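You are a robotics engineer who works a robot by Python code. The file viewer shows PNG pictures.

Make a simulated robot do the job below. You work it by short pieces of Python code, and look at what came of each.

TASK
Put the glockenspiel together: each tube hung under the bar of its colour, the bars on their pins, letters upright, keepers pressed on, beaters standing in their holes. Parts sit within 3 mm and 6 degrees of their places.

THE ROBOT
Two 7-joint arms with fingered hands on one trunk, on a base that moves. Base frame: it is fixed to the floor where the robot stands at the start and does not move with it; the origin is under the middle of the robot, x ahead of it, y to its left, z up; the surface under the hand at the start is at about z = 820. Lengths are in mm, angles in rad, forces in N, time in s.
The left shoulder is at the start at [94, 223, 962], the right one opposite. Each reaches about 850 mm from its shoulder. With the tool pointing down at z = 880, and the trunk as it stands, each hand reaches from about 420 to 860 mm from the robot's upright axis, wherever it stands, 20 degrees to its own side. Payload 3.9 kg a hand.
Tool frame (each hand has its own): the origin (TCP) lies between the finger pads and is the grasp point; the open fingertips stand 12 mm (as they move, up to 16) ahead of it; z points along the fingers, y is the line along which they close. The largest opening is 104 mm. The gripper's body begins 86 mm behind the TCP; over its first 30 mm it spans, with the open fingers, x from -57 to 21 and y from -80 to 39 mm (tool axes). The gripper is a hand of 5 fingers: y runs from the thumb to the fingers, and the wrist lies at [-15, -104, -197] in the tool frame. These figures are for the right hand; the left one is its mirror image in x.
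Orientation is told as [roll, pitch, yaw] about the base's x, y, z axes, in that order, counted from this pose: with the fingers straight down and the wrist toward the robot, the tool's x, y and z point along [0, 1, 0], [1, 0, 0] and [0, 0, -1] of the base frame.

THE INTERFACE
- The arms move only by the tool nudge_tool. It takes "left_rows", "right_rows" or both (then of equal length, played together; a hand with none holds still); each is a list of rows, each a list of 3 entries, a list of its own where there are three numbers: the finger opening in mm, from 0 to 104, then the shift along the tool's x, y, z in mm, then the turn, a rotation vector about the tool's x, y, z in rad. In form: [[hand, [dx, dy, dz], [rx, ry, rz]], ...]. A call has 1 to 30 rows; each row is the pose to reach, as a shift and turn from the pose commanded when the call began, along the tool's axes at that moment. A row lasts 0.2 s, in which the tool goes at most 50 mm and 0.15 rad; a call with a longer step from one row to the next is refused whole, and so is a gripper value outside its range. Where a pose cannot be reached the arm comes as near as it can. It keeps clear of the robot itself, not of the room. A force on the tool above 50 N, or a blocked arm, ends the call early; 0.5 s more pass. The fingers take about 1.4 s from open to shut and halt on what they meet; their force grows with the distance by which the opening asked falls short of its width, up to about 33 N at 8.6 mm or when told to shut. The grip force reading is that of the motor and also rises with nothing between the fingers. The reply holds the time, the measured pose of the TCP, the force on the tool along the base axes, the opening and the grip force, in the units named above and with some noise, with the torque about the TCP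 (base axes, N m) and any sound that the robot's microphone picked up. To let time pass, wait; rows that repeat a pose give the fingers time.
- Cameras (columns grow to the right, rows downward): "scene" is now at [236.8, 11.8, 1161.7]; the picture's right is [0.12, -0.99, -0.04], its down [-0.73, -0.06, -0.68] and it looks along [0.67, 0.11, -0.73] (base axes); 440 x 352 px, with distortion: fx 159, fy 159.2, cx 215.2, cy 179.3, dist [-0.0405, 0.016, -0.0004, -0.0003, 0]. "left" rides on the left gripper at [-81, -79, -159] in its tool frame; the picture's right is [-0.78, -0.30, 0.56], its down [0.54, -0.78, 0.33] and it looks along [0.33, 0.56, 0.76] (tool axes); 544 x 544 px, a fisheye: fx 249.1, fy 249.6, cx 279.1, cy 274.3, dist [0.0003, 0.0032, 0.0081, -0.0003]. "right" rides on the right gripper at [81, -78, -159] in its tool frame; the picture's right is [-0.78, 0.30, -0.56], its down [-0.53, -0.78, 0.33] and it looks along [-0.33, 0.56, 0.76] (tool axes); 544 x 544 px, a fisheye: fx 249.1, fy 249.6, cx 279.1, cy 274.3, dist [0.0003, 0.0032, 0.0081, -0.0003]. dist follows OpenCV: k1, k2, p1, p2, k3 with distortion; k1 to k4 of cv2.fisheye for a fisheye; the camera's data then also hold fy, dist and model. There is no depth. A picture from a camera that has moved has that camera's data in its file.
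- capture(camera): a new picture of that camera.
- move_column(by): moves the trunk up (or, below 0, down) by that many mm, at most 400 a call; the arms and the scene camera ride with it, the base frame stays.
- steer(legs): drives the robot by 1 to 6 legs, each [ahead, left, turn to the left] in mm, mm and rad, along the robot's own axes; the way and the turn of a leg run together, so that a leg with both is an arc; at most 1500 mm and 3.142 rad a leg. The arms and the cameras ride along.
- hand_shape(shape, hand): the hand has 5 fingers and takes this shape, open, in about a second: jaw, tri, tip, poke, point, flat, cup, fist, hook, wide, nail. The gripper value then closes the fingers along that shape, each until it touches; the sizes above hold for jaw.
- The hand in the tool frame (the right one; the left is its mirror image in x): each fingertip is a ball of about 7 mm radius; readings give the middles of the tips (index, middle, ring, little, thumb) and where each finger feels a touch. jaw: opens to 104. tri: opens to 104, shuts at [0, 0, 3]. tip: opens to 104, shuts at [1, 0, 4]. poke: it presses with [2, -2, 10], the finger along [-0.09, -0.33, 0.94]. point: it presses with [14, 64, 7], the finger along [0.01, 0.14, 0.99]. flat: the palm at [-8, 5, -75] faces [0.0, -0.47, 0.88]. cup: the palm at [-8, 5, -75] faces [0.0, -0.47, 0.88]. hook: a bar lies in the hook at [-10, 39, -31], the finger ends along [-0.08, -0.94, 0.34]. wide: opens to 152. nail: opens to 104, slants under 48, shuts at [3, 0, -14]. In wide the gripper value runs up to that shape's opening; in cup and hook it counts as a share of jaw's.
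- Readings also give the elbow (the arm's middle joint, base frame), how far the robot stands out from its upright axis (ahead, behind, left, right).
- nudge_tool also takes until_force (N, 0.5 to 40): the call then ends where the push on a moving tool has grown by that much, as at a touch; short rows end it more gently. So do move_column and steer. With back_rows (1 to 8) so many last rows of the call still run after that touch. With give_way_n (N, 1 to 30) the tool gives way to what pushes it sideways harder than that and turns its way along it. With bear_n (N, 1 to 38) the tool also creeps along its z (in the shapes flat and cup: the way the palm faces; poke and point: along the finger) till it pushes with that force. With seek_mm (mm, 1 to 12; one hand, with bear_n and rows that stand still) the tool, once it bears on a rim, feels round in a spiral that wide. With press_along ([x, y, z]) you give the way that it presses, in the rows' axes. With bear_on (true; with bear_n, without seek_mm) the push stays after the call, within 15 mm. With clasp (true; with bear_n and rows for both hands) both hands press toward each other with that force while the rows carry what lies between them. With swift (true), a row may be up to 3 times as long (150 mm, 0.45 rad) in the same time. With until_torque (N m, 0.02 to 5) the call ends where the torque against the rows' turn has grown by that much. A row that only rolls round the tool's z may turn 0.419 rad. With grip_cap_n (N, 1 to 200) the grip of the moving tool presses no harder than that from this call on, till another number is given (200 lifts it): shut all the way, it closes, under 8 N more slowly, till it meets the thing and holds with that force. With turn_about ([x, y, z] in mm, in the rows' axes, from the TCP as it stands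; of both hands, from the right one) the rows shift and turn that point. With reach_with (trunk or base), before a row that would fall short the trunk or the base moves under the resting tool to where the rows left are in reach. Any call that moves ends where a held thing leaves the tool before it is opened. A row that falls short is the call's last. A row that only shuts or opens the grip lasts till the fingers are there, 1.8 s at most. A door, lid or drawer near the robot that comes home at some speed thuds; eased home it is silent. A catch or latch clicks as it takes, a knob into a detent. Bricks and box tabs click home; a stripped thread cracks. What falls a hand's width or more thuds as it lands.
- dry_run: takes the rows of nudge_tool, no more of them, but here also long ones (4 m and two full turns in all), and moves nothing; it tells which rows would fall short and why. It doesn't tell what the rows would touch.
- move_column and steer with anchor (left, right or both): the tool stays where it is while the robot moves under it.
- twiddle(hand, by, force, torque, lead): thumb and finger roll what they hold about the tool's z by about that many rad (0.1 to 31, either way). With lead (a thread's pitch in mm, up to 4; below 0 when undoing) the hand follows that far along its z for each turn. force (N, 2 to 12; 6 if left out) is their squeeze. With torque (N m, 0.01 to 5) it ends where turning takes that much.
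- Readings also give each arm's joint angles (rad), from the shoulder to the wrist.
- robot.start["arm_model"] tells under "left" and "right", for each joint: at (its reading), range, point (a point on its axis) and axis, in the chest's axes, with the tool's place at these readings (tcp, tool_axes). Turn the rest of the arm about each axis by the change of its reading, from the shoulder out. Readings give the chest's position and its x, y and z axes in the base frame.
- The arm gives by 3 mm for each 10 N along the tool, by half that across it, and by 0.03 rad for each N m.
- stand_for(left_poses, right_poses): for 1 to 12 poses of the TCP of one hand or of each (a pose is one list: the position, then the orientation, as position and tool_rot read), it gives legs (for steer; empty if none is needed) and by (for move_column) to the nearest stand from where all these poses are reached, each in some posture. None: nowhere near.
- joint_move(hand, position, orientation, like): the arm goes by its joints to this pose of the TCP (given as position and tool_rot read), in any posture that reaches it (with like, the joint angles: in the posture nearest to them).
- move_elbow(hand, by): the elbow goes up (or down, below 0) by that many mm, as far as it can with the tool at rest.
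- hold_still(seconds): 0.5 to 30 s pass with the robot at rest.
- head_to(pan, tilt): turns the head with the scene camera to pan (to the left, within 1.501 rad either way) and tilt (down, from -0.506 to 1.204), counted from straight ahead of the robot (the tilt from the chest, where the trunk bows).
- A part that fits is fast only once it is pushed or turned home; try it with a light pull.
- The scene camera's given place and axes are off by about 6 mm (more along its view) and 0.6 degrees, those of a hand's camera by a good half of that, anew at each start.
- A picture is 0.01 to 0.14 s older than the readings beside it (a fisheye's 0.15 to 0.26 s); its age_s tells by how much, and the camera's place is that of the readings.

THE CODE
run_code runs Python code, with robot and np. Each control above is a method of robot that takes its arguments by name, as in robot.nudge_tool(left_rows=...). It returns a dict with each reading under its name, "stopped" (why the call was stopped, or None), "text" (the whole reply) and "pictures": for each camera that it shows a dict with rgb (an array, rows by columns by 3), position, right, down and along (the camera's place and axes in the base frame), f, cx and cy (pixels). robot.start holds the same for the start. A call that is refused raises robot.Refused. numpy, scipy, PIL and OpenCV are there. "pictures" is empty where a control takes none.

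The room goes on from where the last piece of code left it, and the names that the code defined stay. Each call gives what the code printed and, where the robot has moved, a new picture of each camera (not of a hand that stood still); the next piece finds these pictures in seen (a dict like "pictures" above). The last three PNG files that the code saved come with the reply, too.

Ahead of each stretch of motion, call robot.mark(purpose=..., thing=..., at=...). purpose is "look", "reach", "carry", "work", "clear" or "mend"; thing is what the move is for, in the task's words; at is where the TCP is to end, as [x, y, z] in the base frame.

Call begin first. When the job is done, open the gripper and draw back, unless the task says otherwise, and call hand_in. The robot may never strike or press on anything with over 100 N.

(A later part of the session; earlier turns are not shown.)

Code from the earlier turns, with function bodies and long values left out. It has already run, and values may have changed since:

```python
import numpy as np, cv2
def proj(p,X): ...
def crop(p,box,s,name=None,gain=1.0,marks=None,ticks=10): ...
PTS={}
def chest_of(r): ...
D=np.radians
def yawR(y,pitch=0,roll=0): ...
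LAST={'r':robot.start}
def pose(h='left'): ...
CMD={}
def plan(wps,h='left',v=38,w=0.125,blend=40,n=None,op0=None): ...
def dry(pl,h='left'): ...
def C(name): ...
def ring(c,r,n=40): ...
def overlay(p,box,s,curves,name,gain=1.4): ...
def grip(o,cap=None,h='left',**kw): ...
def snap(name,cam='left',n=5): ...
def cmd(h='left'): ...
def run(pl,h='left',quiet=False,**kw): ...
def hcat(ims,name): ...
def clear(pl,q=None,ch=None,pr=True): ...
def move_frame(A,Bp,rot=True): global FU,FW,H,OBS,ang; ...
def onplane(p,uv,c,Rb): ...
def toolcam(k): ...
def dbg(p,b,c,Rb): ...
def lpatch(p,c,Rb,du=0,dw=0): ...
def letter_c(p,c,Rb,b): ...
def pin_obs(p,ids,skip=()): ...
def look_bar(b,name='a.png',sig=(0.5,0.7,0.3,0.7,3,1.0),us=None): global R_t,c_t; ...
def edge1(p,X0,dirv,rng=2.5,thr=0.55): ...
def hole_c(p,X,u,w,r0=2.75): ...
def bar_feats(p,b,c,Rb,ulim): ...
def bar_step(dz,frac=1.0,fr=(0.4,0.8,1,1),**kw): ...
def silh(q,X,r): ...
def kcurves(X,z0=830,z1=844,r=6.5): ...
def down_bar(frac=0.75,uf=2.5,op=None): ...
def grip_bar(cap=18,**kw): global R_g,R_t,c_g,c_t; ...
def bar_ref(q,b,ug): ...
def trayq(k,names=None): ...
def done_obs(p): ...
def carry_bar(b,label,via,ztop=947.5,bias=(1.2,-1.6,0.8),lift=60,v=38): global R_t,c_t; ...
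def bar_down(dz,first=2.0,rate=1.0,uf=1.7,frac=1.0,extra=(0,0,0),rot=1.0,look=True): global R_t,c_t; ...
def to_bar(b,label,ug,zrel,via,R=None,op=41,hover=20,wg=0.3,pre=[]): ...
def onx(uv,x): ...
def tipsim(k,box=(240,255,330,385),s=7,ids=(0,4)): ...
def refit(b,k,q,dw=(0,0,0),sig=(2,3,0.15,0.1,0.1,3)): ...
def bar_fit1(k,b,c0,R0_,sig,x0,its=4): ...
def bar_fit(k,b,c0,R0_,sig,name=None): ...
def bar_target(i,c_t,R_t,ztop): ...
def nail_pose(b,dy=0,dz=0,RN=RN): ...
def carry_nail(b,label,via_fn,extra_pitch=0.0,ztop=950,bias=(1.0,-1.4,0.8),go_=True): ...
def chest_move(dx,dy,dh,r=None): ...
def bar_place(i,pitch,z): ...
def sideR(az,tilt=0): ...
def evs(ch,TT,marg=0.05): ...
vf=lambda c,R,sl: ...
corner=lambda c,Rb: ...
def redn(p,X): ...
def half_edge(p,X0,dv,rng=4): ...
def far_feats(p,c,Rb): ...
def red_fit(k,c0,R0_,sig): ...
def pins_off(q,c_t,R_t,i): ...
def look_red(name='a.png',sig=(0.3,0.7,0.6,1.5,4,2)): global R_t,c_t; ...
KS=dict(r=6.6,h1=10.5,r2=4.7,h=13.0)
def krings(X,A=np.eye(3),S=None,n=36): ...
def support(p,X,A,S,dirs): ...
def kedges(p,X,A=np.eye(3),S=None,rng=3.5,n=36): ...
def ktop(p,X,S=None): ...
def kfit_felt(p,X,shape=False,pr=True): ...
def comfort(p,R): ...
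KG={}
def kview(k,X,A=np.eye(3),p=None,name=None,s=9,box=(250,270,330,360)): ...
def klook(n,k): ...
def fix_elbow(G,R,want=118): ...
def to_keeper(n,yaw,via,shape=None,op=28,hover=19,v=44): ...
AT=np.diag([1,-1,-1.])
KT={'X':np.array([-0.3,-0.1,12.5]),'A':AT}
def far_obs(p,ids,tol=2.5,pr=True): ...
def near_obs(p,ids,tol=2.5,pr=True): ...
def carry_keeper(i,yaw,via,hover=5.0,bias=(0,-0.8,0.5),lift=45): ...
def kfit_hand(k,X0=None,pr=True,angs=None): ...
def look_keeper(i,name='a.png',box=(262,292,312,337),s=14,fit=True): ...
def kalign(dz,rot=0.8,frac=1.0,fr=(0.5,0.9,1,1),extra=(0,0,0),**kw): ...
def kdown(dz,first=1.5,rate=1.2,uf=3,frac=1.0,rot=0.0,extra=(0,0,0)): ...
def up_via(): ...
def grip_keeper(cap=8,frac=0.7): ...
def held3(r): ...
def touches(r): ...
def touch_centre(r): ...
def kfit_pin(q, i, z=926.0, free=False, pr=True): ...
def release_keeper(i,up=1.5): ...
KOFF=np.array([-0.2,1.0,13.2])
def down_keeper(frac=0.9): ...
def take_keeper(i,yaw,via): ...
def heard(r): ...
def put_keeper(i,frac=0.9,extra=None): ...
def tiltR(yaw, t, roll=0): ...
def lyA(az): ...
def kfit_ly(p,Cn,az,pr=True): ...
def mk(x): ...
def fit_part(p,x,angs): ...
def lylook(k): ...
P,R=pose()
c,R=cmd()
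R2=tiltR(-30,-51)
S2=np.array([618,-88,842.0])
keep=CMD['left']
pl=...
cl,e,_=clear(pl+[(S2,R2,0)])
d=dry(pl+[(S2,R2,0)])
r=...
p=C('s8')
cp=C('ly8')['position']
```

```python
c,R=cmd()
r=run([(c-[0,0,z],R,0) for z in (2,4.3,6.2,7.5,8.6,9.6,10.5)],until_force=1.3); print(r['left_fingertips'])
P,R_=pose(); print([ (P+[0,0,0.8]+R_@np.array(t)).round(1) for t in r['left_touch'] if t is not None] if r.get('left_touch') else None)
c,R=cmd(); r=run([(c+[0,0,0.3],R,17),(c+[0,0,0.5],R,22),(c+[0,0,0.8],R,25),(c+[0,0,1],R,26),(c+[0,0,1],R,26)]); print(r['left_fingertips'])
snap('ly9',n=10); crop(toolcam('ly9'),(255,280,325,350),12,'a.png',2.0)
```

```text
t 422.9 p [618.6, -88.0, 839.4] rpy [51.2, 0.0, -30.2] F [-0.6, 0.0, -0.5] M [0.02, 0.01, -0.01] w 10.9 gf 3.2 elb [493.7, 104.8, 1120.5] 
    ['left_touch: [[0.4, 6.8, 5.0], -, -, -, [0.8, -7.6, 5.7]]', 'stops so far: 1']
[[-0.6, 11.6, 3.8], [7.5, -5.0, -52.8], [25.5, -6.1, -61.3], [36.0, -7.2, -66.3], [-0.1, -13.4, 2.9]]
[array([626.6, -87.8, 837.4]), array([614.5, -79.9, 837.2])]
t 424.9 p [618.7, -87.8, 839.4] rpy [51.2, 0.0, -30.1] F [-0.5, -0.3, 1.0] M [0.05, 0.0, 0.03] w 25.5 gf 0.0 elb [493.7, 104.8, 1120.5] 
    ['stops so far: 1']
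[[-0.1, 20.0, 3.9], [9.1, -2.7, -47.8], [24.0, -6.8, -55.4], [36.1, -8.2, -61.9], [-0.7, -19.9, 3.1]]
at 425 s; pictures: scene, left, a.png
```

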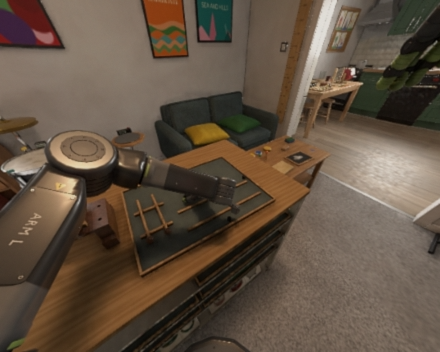

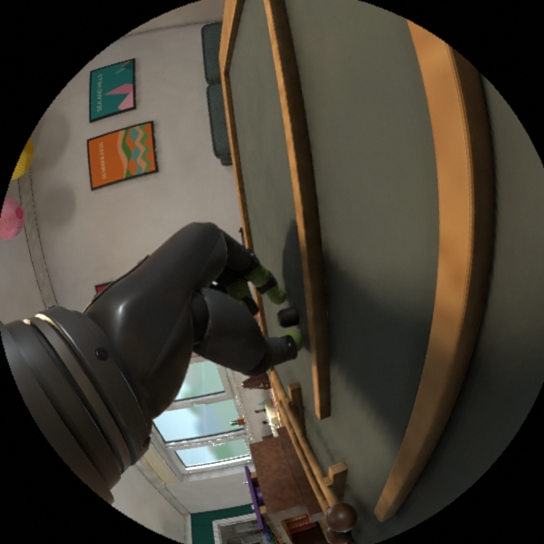

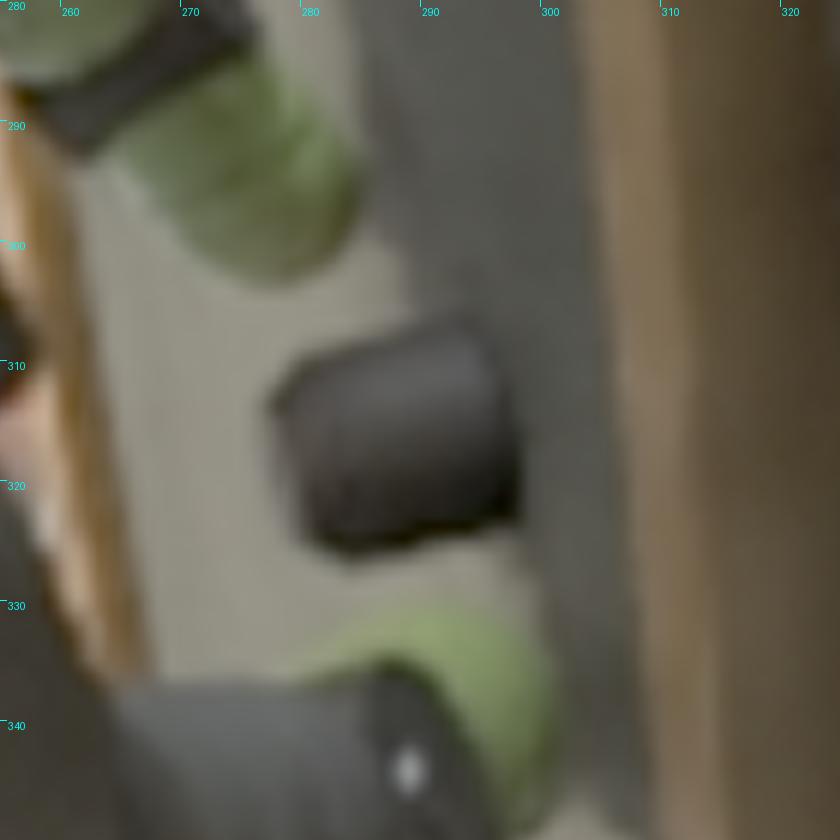

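```python
PTS['k5']=np.array([620.6,-84.2,829.8]); KOFF3=KOFF.copy(); KOFF=np.array([-0.4,-0.7,13.0])
R=yawR(-32); G=PTS['k5']-R@KOFF; KG.update(n='k5',R=R,G=G,op=26); KG.pop('e',None)
CMD['left']=(pose()[0],cmd()[1]); c,R0=cmd()
pl=plan([((c+G)/2+[0,0,5],tiltR(-31,-28),26),(G+[-0.3,-0.5,5],R,26)],blend=3,v=30,w=0.13)+[(G+[-0.3,-0.5,5],R,26)]*2
cl,e,_=clear(pl); d=dry(pl)
if cl>105 and 'every row' in d['text']:
    robot.mark(purpose='mend',thing='keeper',at=G.round().tolist()); r=run(pl); print(r['left_fingertips']); klook('k5','kh_k5b')
```

```text
elbow clearance (135, array([ 514.,  280., 1100.]), array([621., -85., 848.])) min z 1100 ik err 0.0 end q [1.95, 0.77, -1.88, 1.8, 1.08, -1.08, 1.2] [ 514.  280. 1100.]
dry: every row is in reach
left fingertips at the last pose, as now bent (base frame): [[637.0, -96.0, 844.0], [623.0, -76.0, 895.0], [628.0, -60.0, 904.0], [633.0, -50.0, 910.0], [604.0, -74.0, 845.0]]
t 427.2 p [619.8, -84.1, 848.5] rpy [0.1, 0.1, -31.6] F [-0.6, -0.4, -0.3] M [-0.01, 0.03, -0.01] w 25.6 gf 0.2 elb [514.0, 280.0, 1102.0] 
    ['left_mean force: [-0.59, 0.29, 0.06]', 'stops so far: 1']
[[-0.1, 20.0, 3.9], [9.1, -2.7, -47.8], [24.0, -6.8, -55.4], [36.1, -8.2, -61.9], [-0.7, -19.9, 3.1]]
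[618.11 -84.92 829.8 ] med res 0.42 
keeper in tool [-1.6  -0.97 19.5 ] true-read [2.49 0.72 0.  ] read-cmd [-1.31  0.63  0.7 ]
at 427 s; pictures: scene, left, a.png
```

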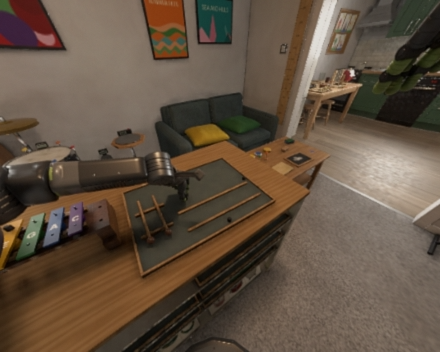

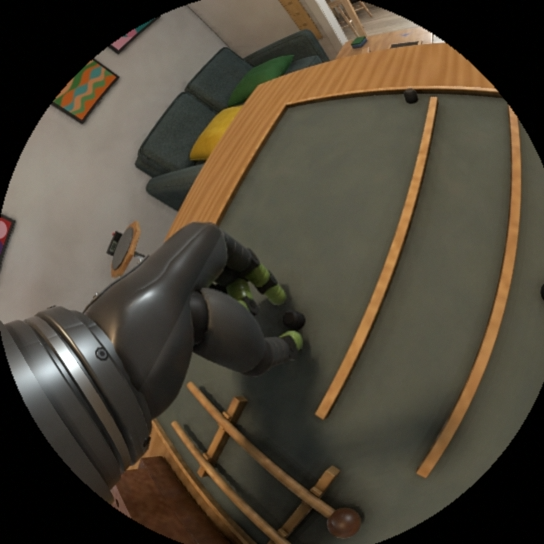

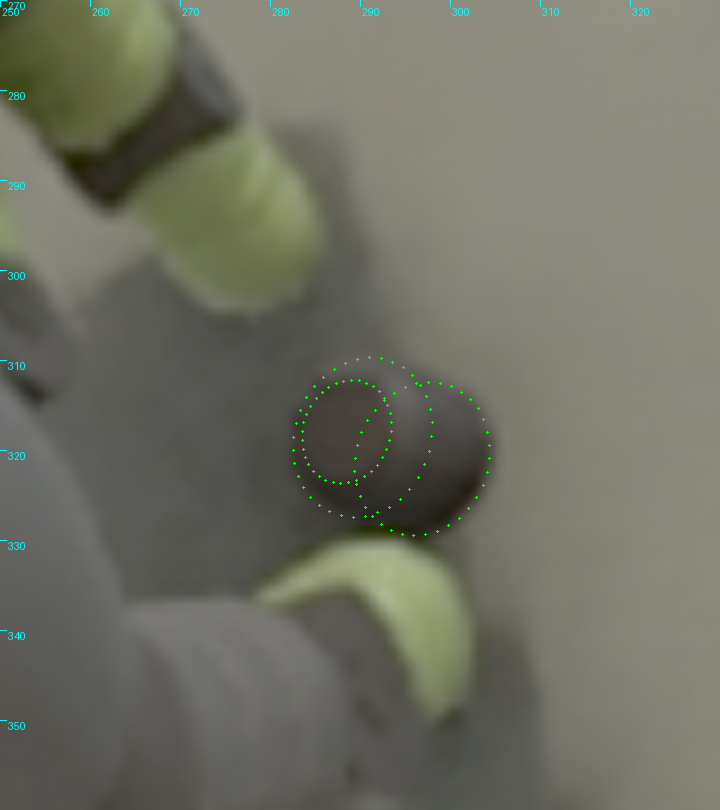

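```python
c,R=cmd(); d=R@((KG['t']-KOFF)*[0.8,0.8,1])+[0,0,0.3]
r=run([(c+d*[min(1,1.7*f),min(1,1.7*f),f],R,o) for f,o in ((0.3,24),(0.7,22),(1,21),(1,21),(1,21))],until_force=2.0,grip_cap_n=8)
t=klook('k5','kd_k5b')
if np.abs((t-KOFF)*[1,0.6,1]).max()<1.6:
    r=grip(0,8); print(r['left_fingertips']); snap('kg_k5b',n=8); hcat([kview('kg_k5b',KOFF,AT),crop(toolcam('kg_k5b'),(250,270,330,360),9,None,2.0)],'b.png')
```

```text
t 428.4 p [619.7, -85.4, 842.9] rpy [0.2, 0.1, -31.6] F [-0.1, -0.2, -0.1] M [0.01, 0.02, 0.01] w 20.2 gf 0.0 elb [514.2, 277.5, 1097.1] 
    ['left_mean force: [0.06, 0.05, -0.18]', 'stops so far: 1']
[619.44 -86.75 829.8 ] med res 0.46 
keeper in tool [-1.33  0.51 13.9 ] true-read [1.16 2.55 0.  ] read-cmd [-0.71  0.03  1.3 ]
t 429.8 p [619.8, -85.4, 842.9] rpy [0.2, 0.1, -31.6] F [0.1, 0.1, 0.1] M [0.05, 0.0, -0.01] w 11.1 gf 8.2 elb [514.2, 277.5, 1097.1] 
    ['left_mean force: [-0.02, -0.09, 0.09]', 'left_touch: [[-0.9, 6.8, 4.4], -, -, -, [0.4, -7.8, 2.6]]', 'stops so far: 1']
[[-1.1, 11.2, 3.9], [8.5, -3.2, -52.3], [25.7, -7.9, -60.5], [36.2, -7.7, -67.3], [-0.4, -10.9, 2.3]]
at 430 s; pictures: scene, left, a.png, t.png, b.png
```

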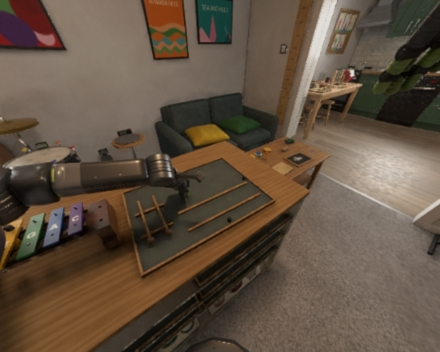

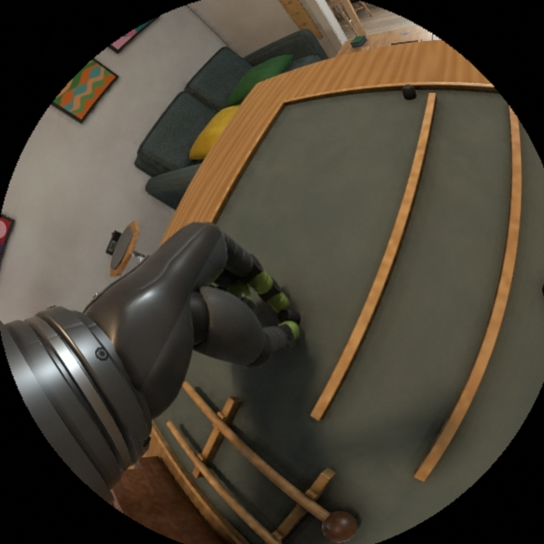

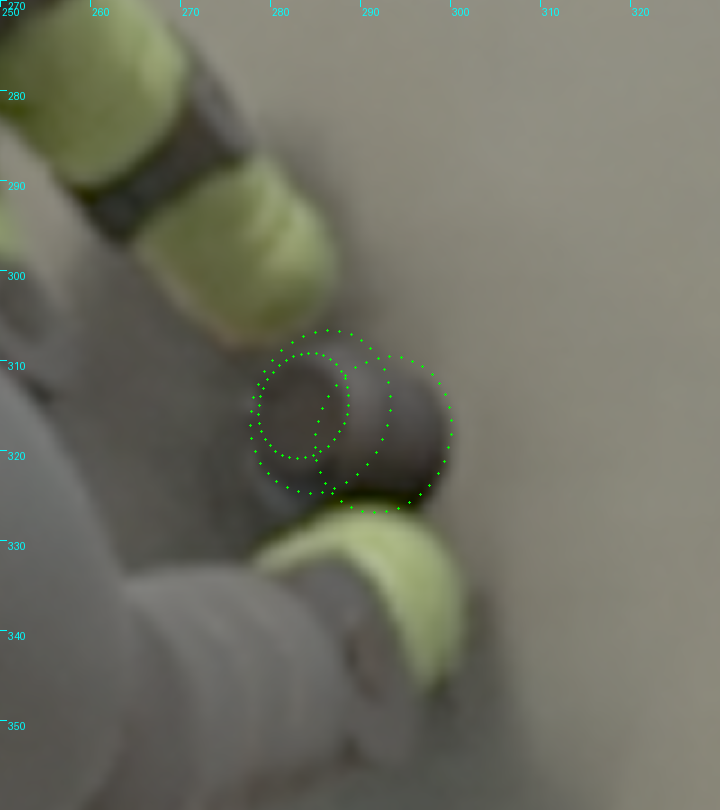

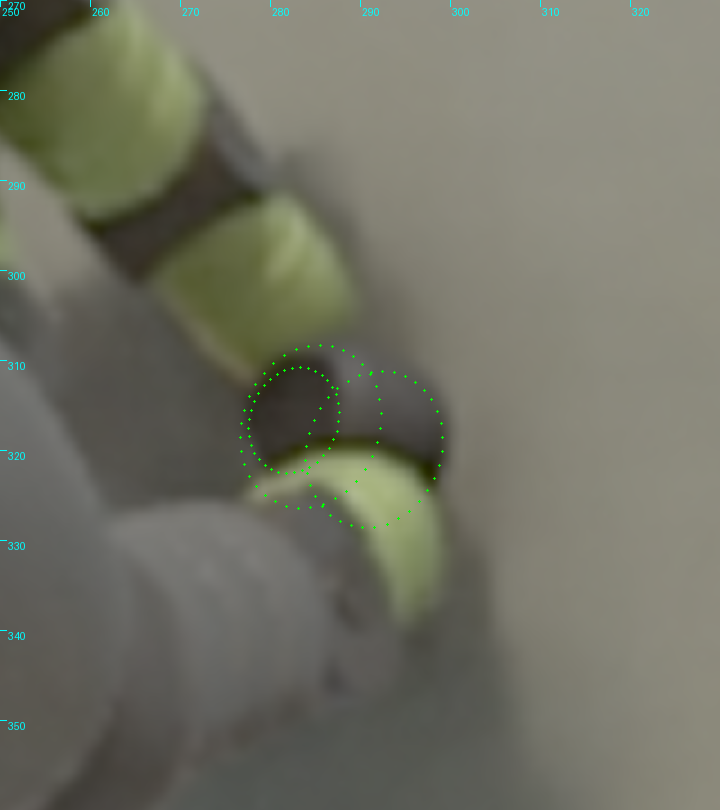

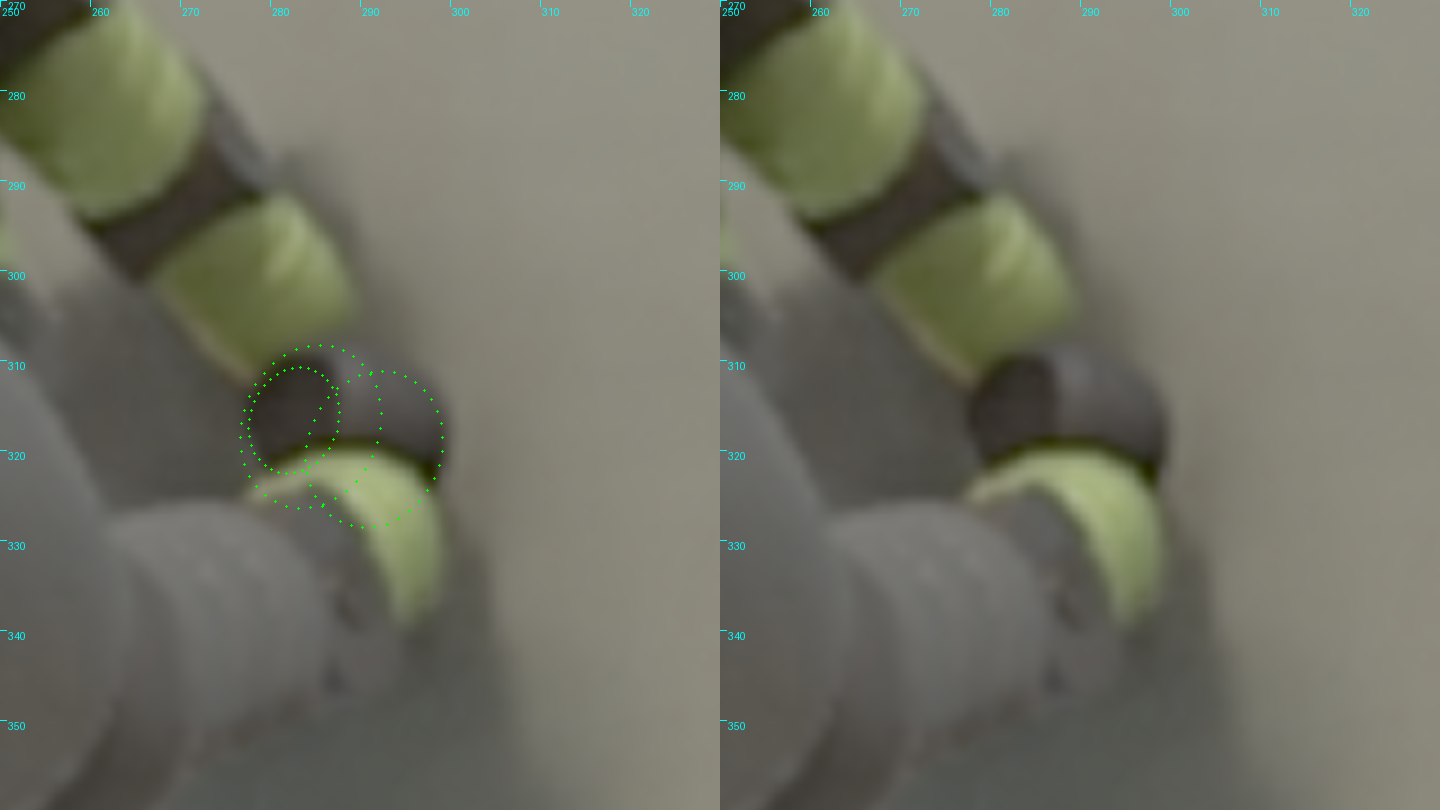

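```python
KT.update(X=np.array([-0.5,0.0,13.5]),A=AT,z=13.5); KT['X0']=KT['X'].copy()
CMD['left']=(pose()[0],cmd()[1])
q=carry_keeper(3,-32,[(np.array([625,130,975.]),yawR(-32),0)],hover=4.0,bias=(-0.5,-0.5,0))
```

```text
16
elbow clearance (135, array([ 300.,  533., 1002.]), array([620., 337., 938.])) min z 1002 ik err 0.0 end q [2.34, 1.9, -1.73, 1.91, 1.52, -1.38, 0.01] [ 300.  533. 1002.]
dry: every row is in reach
left fingertips at the last pose, as now bent (base frame): [[629.0, 329.0, 935.0], [622.0, 345.0, 991.0], [626.0, 361.0, 1000.0], [632.0, 371.0, 1006.0], [609.0, 342.0, 936.0]]
t 433.9 p [617.0, 335.5, 955.0] rpy [0.1, 0.0, -31.6] F [-0.5, 0.7, -0.2] M [0.04, -0.01, -0.03] w 11.3 gf 8.0 elb [306.3, 530.7, 1003.0] 
    ['left_touch: [[-0.8, 6.7, 4.3], -, -, -, [-0.8, -7.3, 2.8]]', 'stops so far: 1']
[[-1.5, 11.1, 3.9], [7.8, -1.9, -58.9], [25.5, -3.8, -66.3], [37.2, -5.6, -71.4], [-0.9, -11.8, 2.9]]
pnp o_k 8 rms 0.20 true-read [ 2.12  2.26 -0.3 ]
keeper foot [-1.09  0.11 13.48] tilt [ 3.05 -2.32] n 23 20 cost 13.4
pin-foot [ 1.95 -0.02 -4.21] lean [3.76 0.29] true-cmd [-1.36  1.05  0.2 ]
at 434 s; pictures: scene, left, a.png
```

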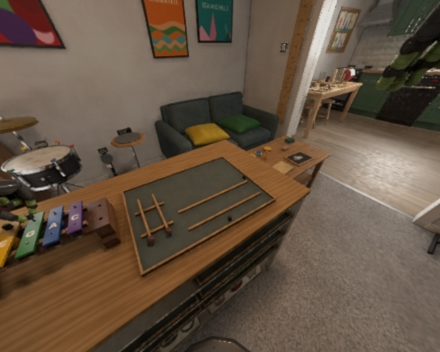

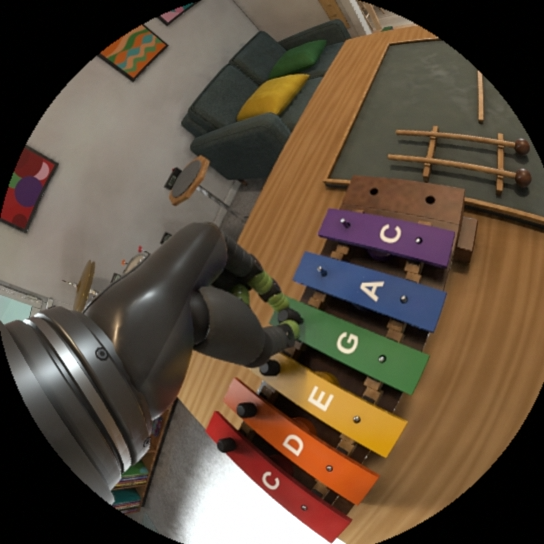

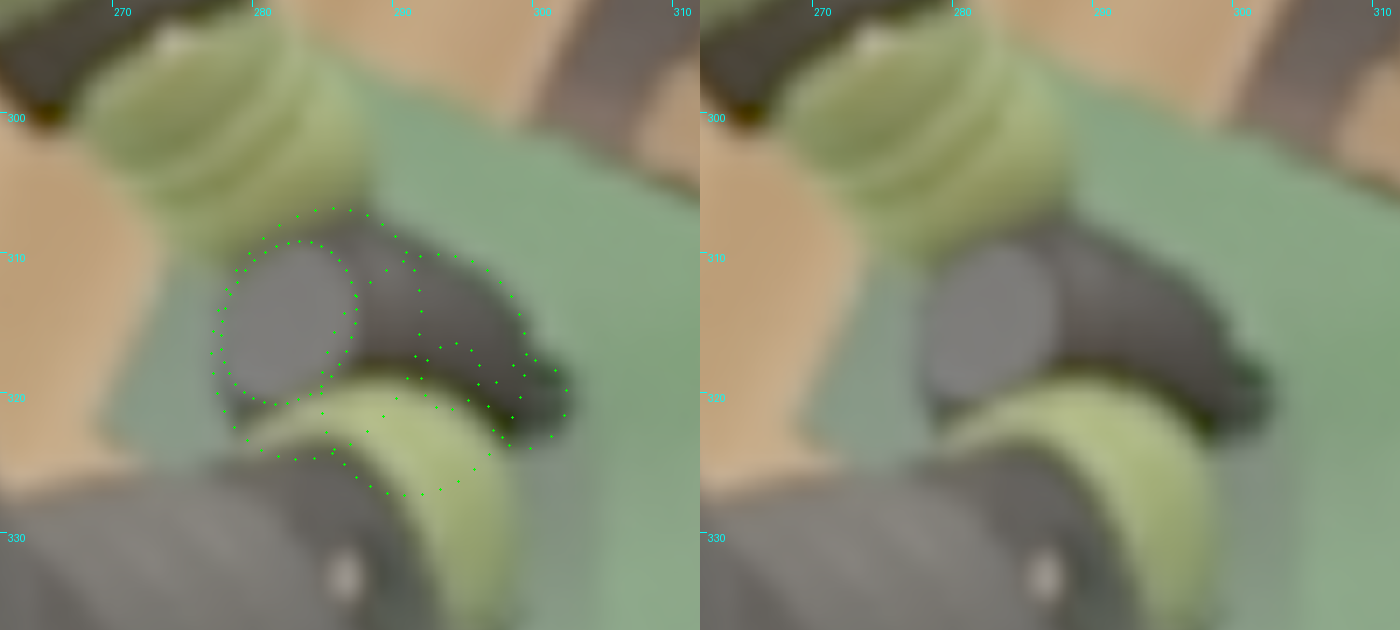

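```python
r=kalign(2.8,rot=0,frac=0.45,fr=(0.45,0.85,1,1,1),until_force=1.5); q=look_keeper(3)
```

```text
t 435.0 p [621.3, 335.9, 951.3] rpy [0.1, 0.0, -31.6] F [0.0, -0.1, 0.1] M [-0.01, -0.02, -0.02] w 11.3 gf 8.5 elb [303.9, 529.3, 1005.8] 
    ['left_mean force: [0.13, 0.31, -0.18]', 'left_touch: [[-1.0, 7.1, 3.6], -, -, -, [-0.5, -6.6, 3.4]]', 'stops so far: 1']
pnp o_k 8 rms 0.26 true-read [-0.74  0.59  0.68]
keeper foot [-1.   -0.06 13.48] tilt [ 3.3  -1.74] n 23 20 cost 11.7
pin-foot [ 0.62  1.09 -1.5 ] lean [ 3.72 -0.31] true-cmd [-0.8  -0.2   0.28]
at 435 s; pictures: scene, a.png
```

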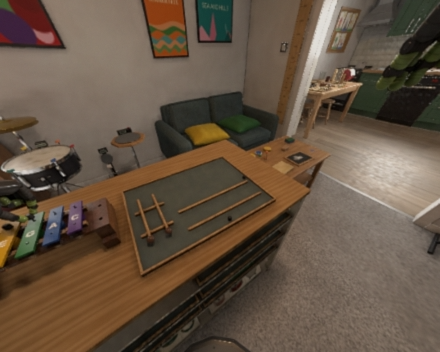

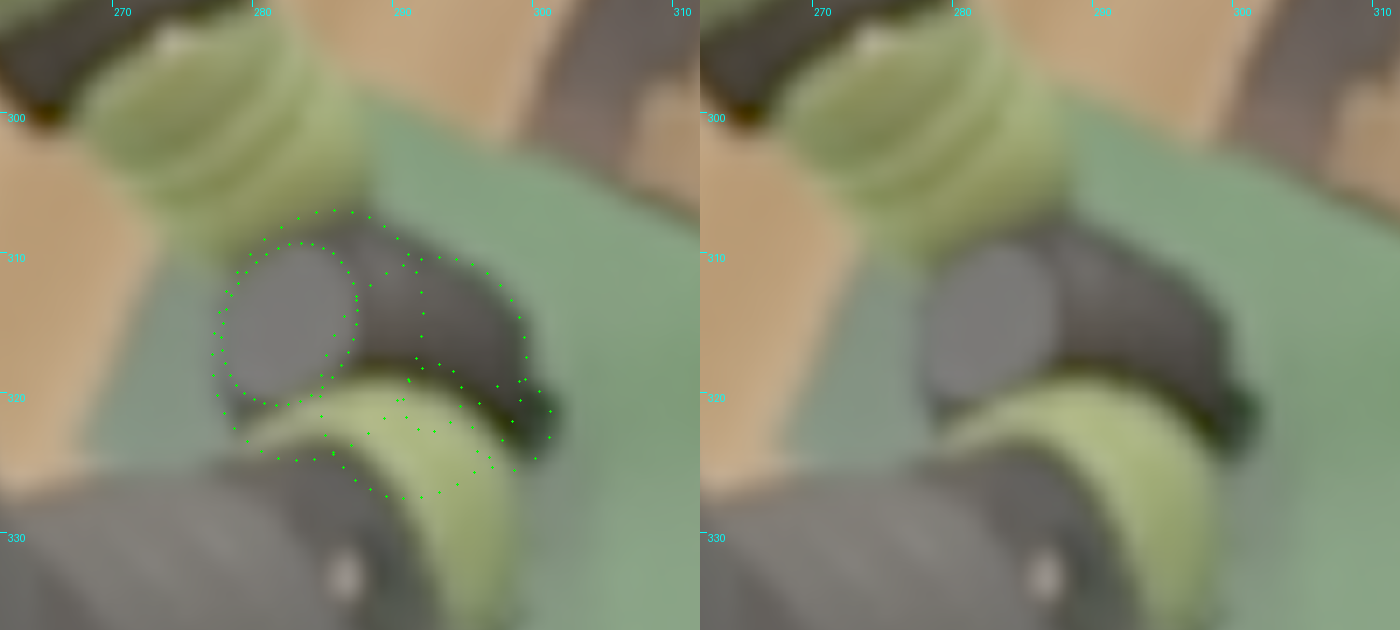

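```python
KG['snap']=False
q=put_keeper(3,frac=0.8,extra=np.array([-0.3,0,0])); print(KG['snap'])
```

```text
t 436.9 p [621.5, 337.0, 945.4] rpy [0.1, 0.0, -31.6] F [0.3, 0.2, 0.8] M [-0.01, 0.0, -0.02] w 11.3 gf 7.7 elb [304.4, 531.1, 1003.2] 
    ['left_touch: [[-0.5, 7.6, 3.5], -, -, -, [-1.0, -7.5, 3.1]]', 'stops so far: 1']
t 438.7 p [621.3, 336.1, 938.0] rpy [0.2, -0.2, -31.7] F [0.8, 1.1, 5.9] M [0.02, 0.01, -0.01] w 11.2 gf 7.8 elb [300.4, 533.0, 1001.3] 
    ['left_touch: [[-0.7, 7.0, 3.2], -, -, -, [-1.1, -8.4, 2.9]]', 'heard: snap', 'stops so far: 1']
[[-1.1, 12.1, 3.5], [7.8, -1.9, -58.9], [25.5, -3.8, -66.3], [37.2, -5.6, -71.4], [-0.9, -11.8, 2.9]]
pnp o_k 8 rms 0.19 true-read [-0.62  1.24  0.6 ]
keeper foot [ 0.39  1.27 13.49] tilt [ 0.7  -2.89] n 23 23 cost 12.3
pin-foot [-1.41 -0.26 11.88] lean [1.88 2.01] true-cmd [-0.88 -0.23  4.9 ]
True
at 439 s; pictures: scene, left, a.png
```

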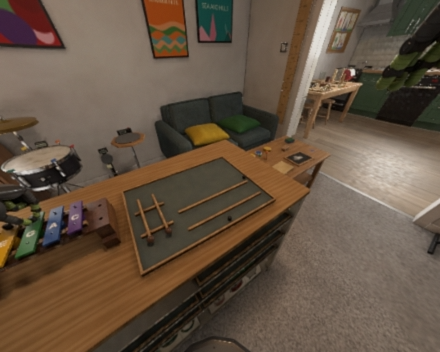

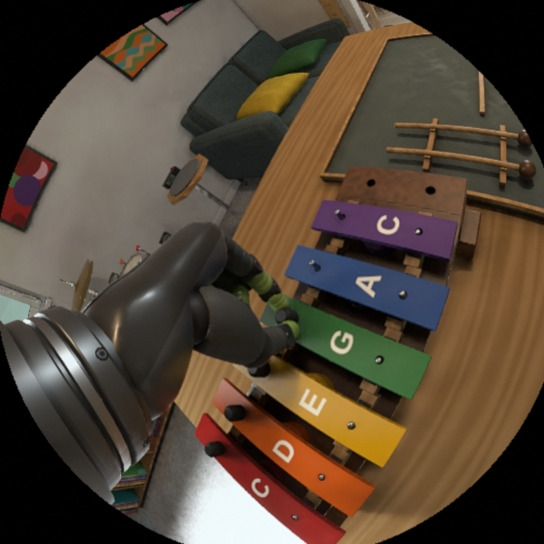

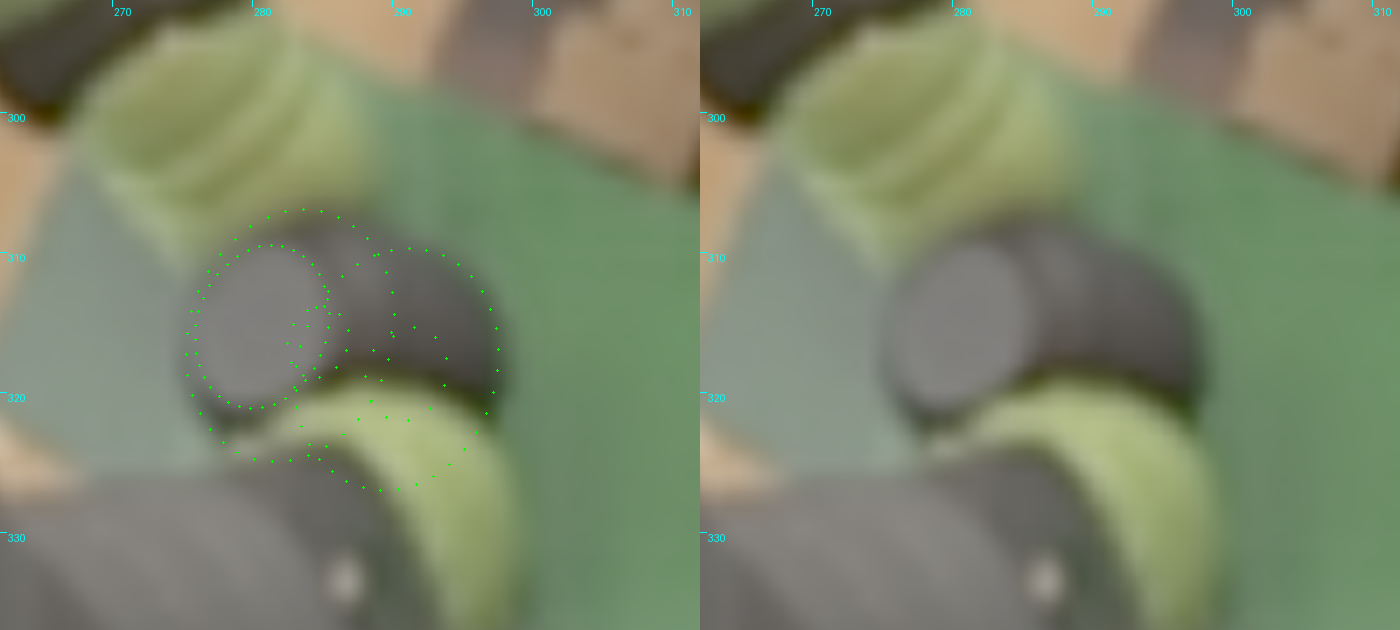

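```python
release_keeper(3)
CMD['left']=(pose()[0],cmd()[1]); KOFF=np.array([-0.5,-0.3,12.8])
PTS['k6']=np.array([456.0,-186.4,829.8])
to_keeper('k6',-75,up_via()+[(np.array([585,130,978.]),yawR(-45),28)],op=25)
```

```text
t 440.4 p [620.8, 336.9, 939.4] rpy [0.3, 0.0, -31.7] F [-0.1, 0.1, 0.6] M [0.0, 0.0, 0.01] w 27.2 gf 0.1 elb [301.8, 530.6, 1003.8] 
    ['stops so far: 1']
18
elbow clearance (140, array([ 309.,  534., 1006.]), array([621., 336., 956.])) min z 1006 ik err 0.0 end q [1.91, 0.54, -1.82, 1.9, 1.22, -0.86, 0.79] [ 519.  206. 1097.]
dry: every row is in reach
left fingertips at the last pose, as now bent (base frame): [[463.0, -207.0, 836.0], [465.0, -181.0, 889.0], [480.0, -174.0, 896.0], [490.0, -170.0, 902.0], [452.0, -166.0, 837.0]]
t 445.1 p [457.6, -188.0, 857.9] rpy [0.1, 0.2, -74.9] F [-0.2, 0.1, 0.4] M [-0.01, 0.0, 0.0] w 27.2 gf 0.1 elb [517.6, 205.4, 1112.2] 
    ['stops so far: 1']
[[-0.1, 19.5, 4.1], [9.2, -3.8, -46.8], [25.0, -7.2, -54.7], [36.2, -8.1, -62.2], [0.1, -20.3, 2.9]]
[ 455.76 -186.68  829.8 ] med res 0.57 
keeper in tool [-1.46 -1.67 28.9 ] true-read [0.24 0.28 0.  ] read-cmd [ 1.54 -0.44 -3.4 ]
at 445 s; pictures: scene, left, a.png
```

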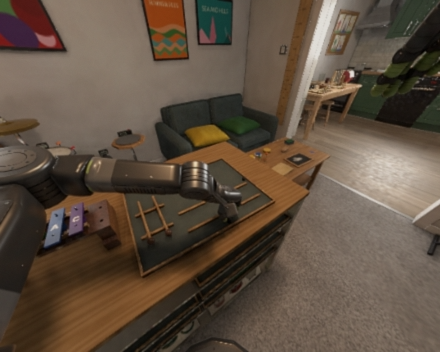

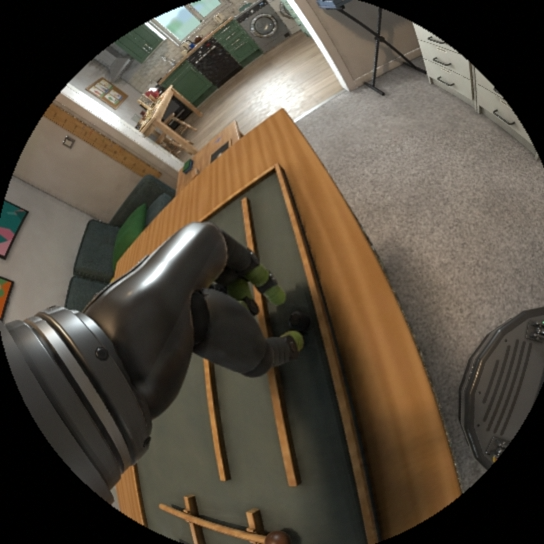

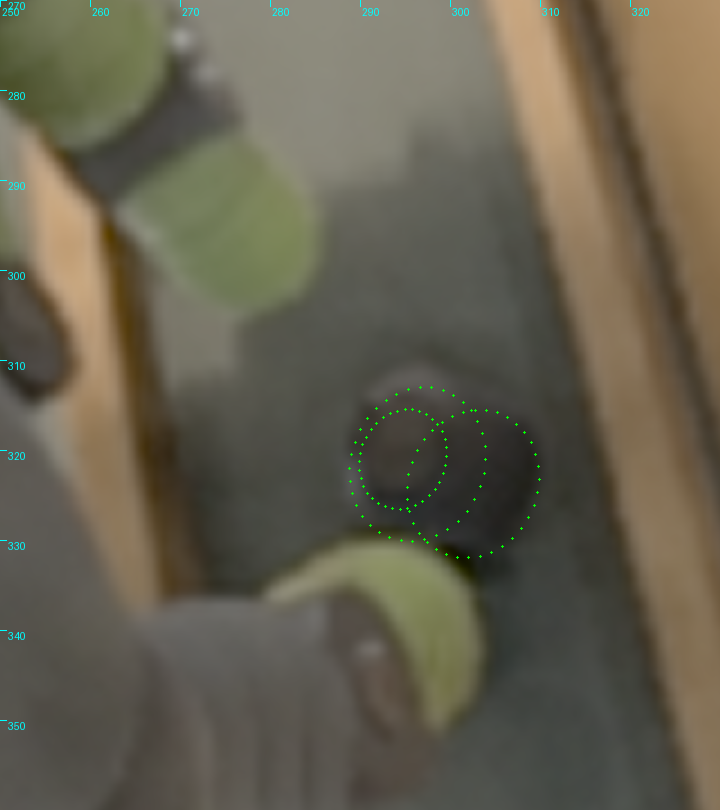

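```python
def kfit_felt(p,X,shape=False,pr=True,angs=list(range(-200,45,8))):
    X=np.array([X[0],X[1],829.8]); g=cv2.GaussianBlur(p['rgb'].astype(np.float32),(0,0),0.5); a=D(np.array(angs)); dirs=np.stack([np.cos(a),np.sin(a)],1)
    f=np.sqrt(g[...,1].clip(1))+1.5*(np.sqrt(g[...,1].clip(1))-np.sqrt(g[...,0].clip(1)))
    best=None
    def score(x):
        h,pt=support(p,np.array([x[0],x[1],829.8]),np.eye(3),KS,dirs); o=(pt+dirs*0.9).astype(np.float32); i=(pt-dirs*0.9).astype(np.float32)
        d=cv2.remap(f,o[None,:,0],o[None,:,1],cv2.INTER_CUBIC)[0]-cv2.remap(f,i[None,:,0],i[None,:,1],cv2.INTER_CUBIC)[0]; return np.tanh(d/0.6).mean()
    c=X[:2].copy()
    for st,n in ((0.7,6),(0.15,5)):
        cs=[c+np.array([i,j])*st for i in range(-n,n+1) for j in range(-n,n+1)]; sc=[score(x) for x in cs]; c=cs[int(np.argmax(sc))]
    X[:2]=c
    if pr: print(X,'score %.2f'%max(sc))
    return X,KS
t=klook('k6','kh_k6')
c,R=cmd(); d=R@((t-KOFF)*[0.8,0.8,0])+[0,0,-12.0]
r=run([(c+d*[min(1,1.7*f),min(1,1.7*f),f],R,o) for f,o in ((0.25,25),(0.6,23),(0.9,22),(1,22),(1,22),(1,22))],until_force=2.0)
t=klook('k6','kd_k6')
```

```text
[ 455.46 -186.68  829.8 ] score 0.86
keeper in tool [-1.75 -1.75 28.9 ] true-read [0.54 0.28 0.  ] read-cmd [ 1.54 -0.44 -3.4 ]
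t 446.6 p [455.7, -187.6, 846.9] rpy [0.1, 0.2, -74.9] F [0.5, -0.7, 0.5] M [0.01, 0.03, 0.0] w 19.6 gf 0.0 elb [514.1, 206.1, 1109.4] 
    ['left_mean force: [-0.4, 0.65, 0.07]', 'stops so far: 1']
[ 455.61 -188.08  829.8 ] score 0.90
keeper in tool [-0.23  0.49 17.9 ] true-read [0.39 1.68 0.  ] read-cmd [ 0.91 -0.9  -2.4 ]
at 447 s; pictures: scene, left, a.png
```

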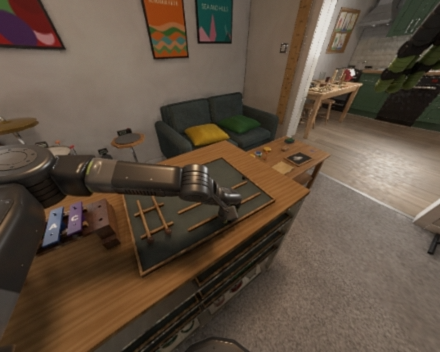

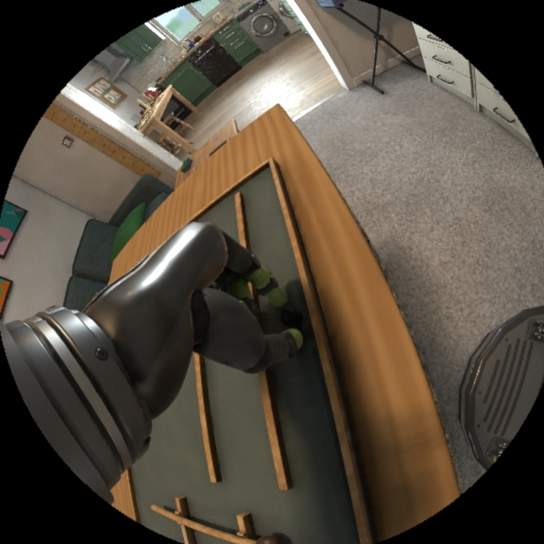

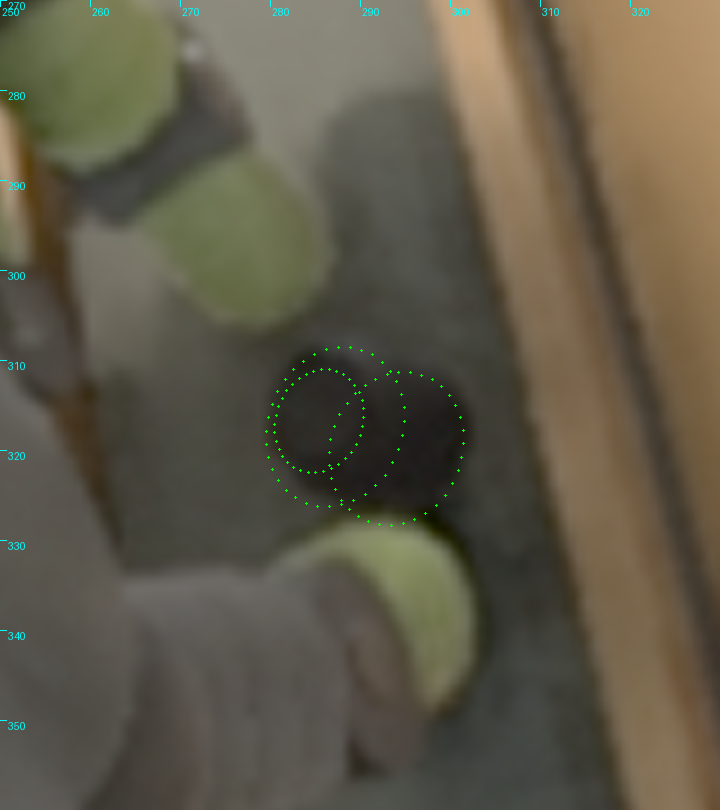

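```python
c,R=cmd(); d=R@np.array([0,0.8,0])+[0,0,-5.2]
r=run([(c+d*f,R,o) for f,o in ((0.35,21),(0.75,20),(1,19),(1,19))],until_force=2.0,grip_cap_n=8)
t=klook('k6','kd_k6')
if np.abs((t-KOFF)*[1,0.6,1]).max()<1.6:
    r=grip(0,8); print(r['left_fingertips']); snap('kg_k6',n=8); hcat([kview('kg_k6',KOFF,AT),crop(toolcam('kg_k6'),(250,270,330,360),9,None,2.0)],'b.png')
```

```text
t 447.5 p [455.9, -186.0, 842.6] rpy [0.1, 0.2, -74.9] F [0.1, 0.4, 1.0] M [-0.02, 0.01, -0.03] w 17.6 gf 0.0 elb [517.6, 201.3, 1105.5] 
    ['stops so far: 1']
[ 456.16 -186.38  829.8 ] score 0.83
keeper in tool [ 0.14  0.48 13.6 ] true-read [-0.16 -0.02  0.  ] read-cmd [ 0.9   1.48 -1.5 ]
t 448.9 p [456.0, -185.9, 842.6] rpy [0.1, 0.2, -74.9] F [0.0, 0.2, 0.2] M [-0.05, 0.02, 0.01] w 6.9 gf 7.7 elb [517.6, 201.3, 1105.5] 
    ['left_mean force: [-0.16, 0.16, 0.07]', 'left_touch: [[-0.6, 5.8, 3.8], -, -, -, [0.4, -7.8, 2.6]]', 'stops so far: 1']
[[-2.1, 11.4, 5.1], [8.6, -4.3, -53.3], [24.5, -6.9, -61.7], [36.2, -7.6, -67.4], [-0.1, -12.8, 3.1]]
at 449 s; pictures: scene, left, a.png, t.png, b.png
```

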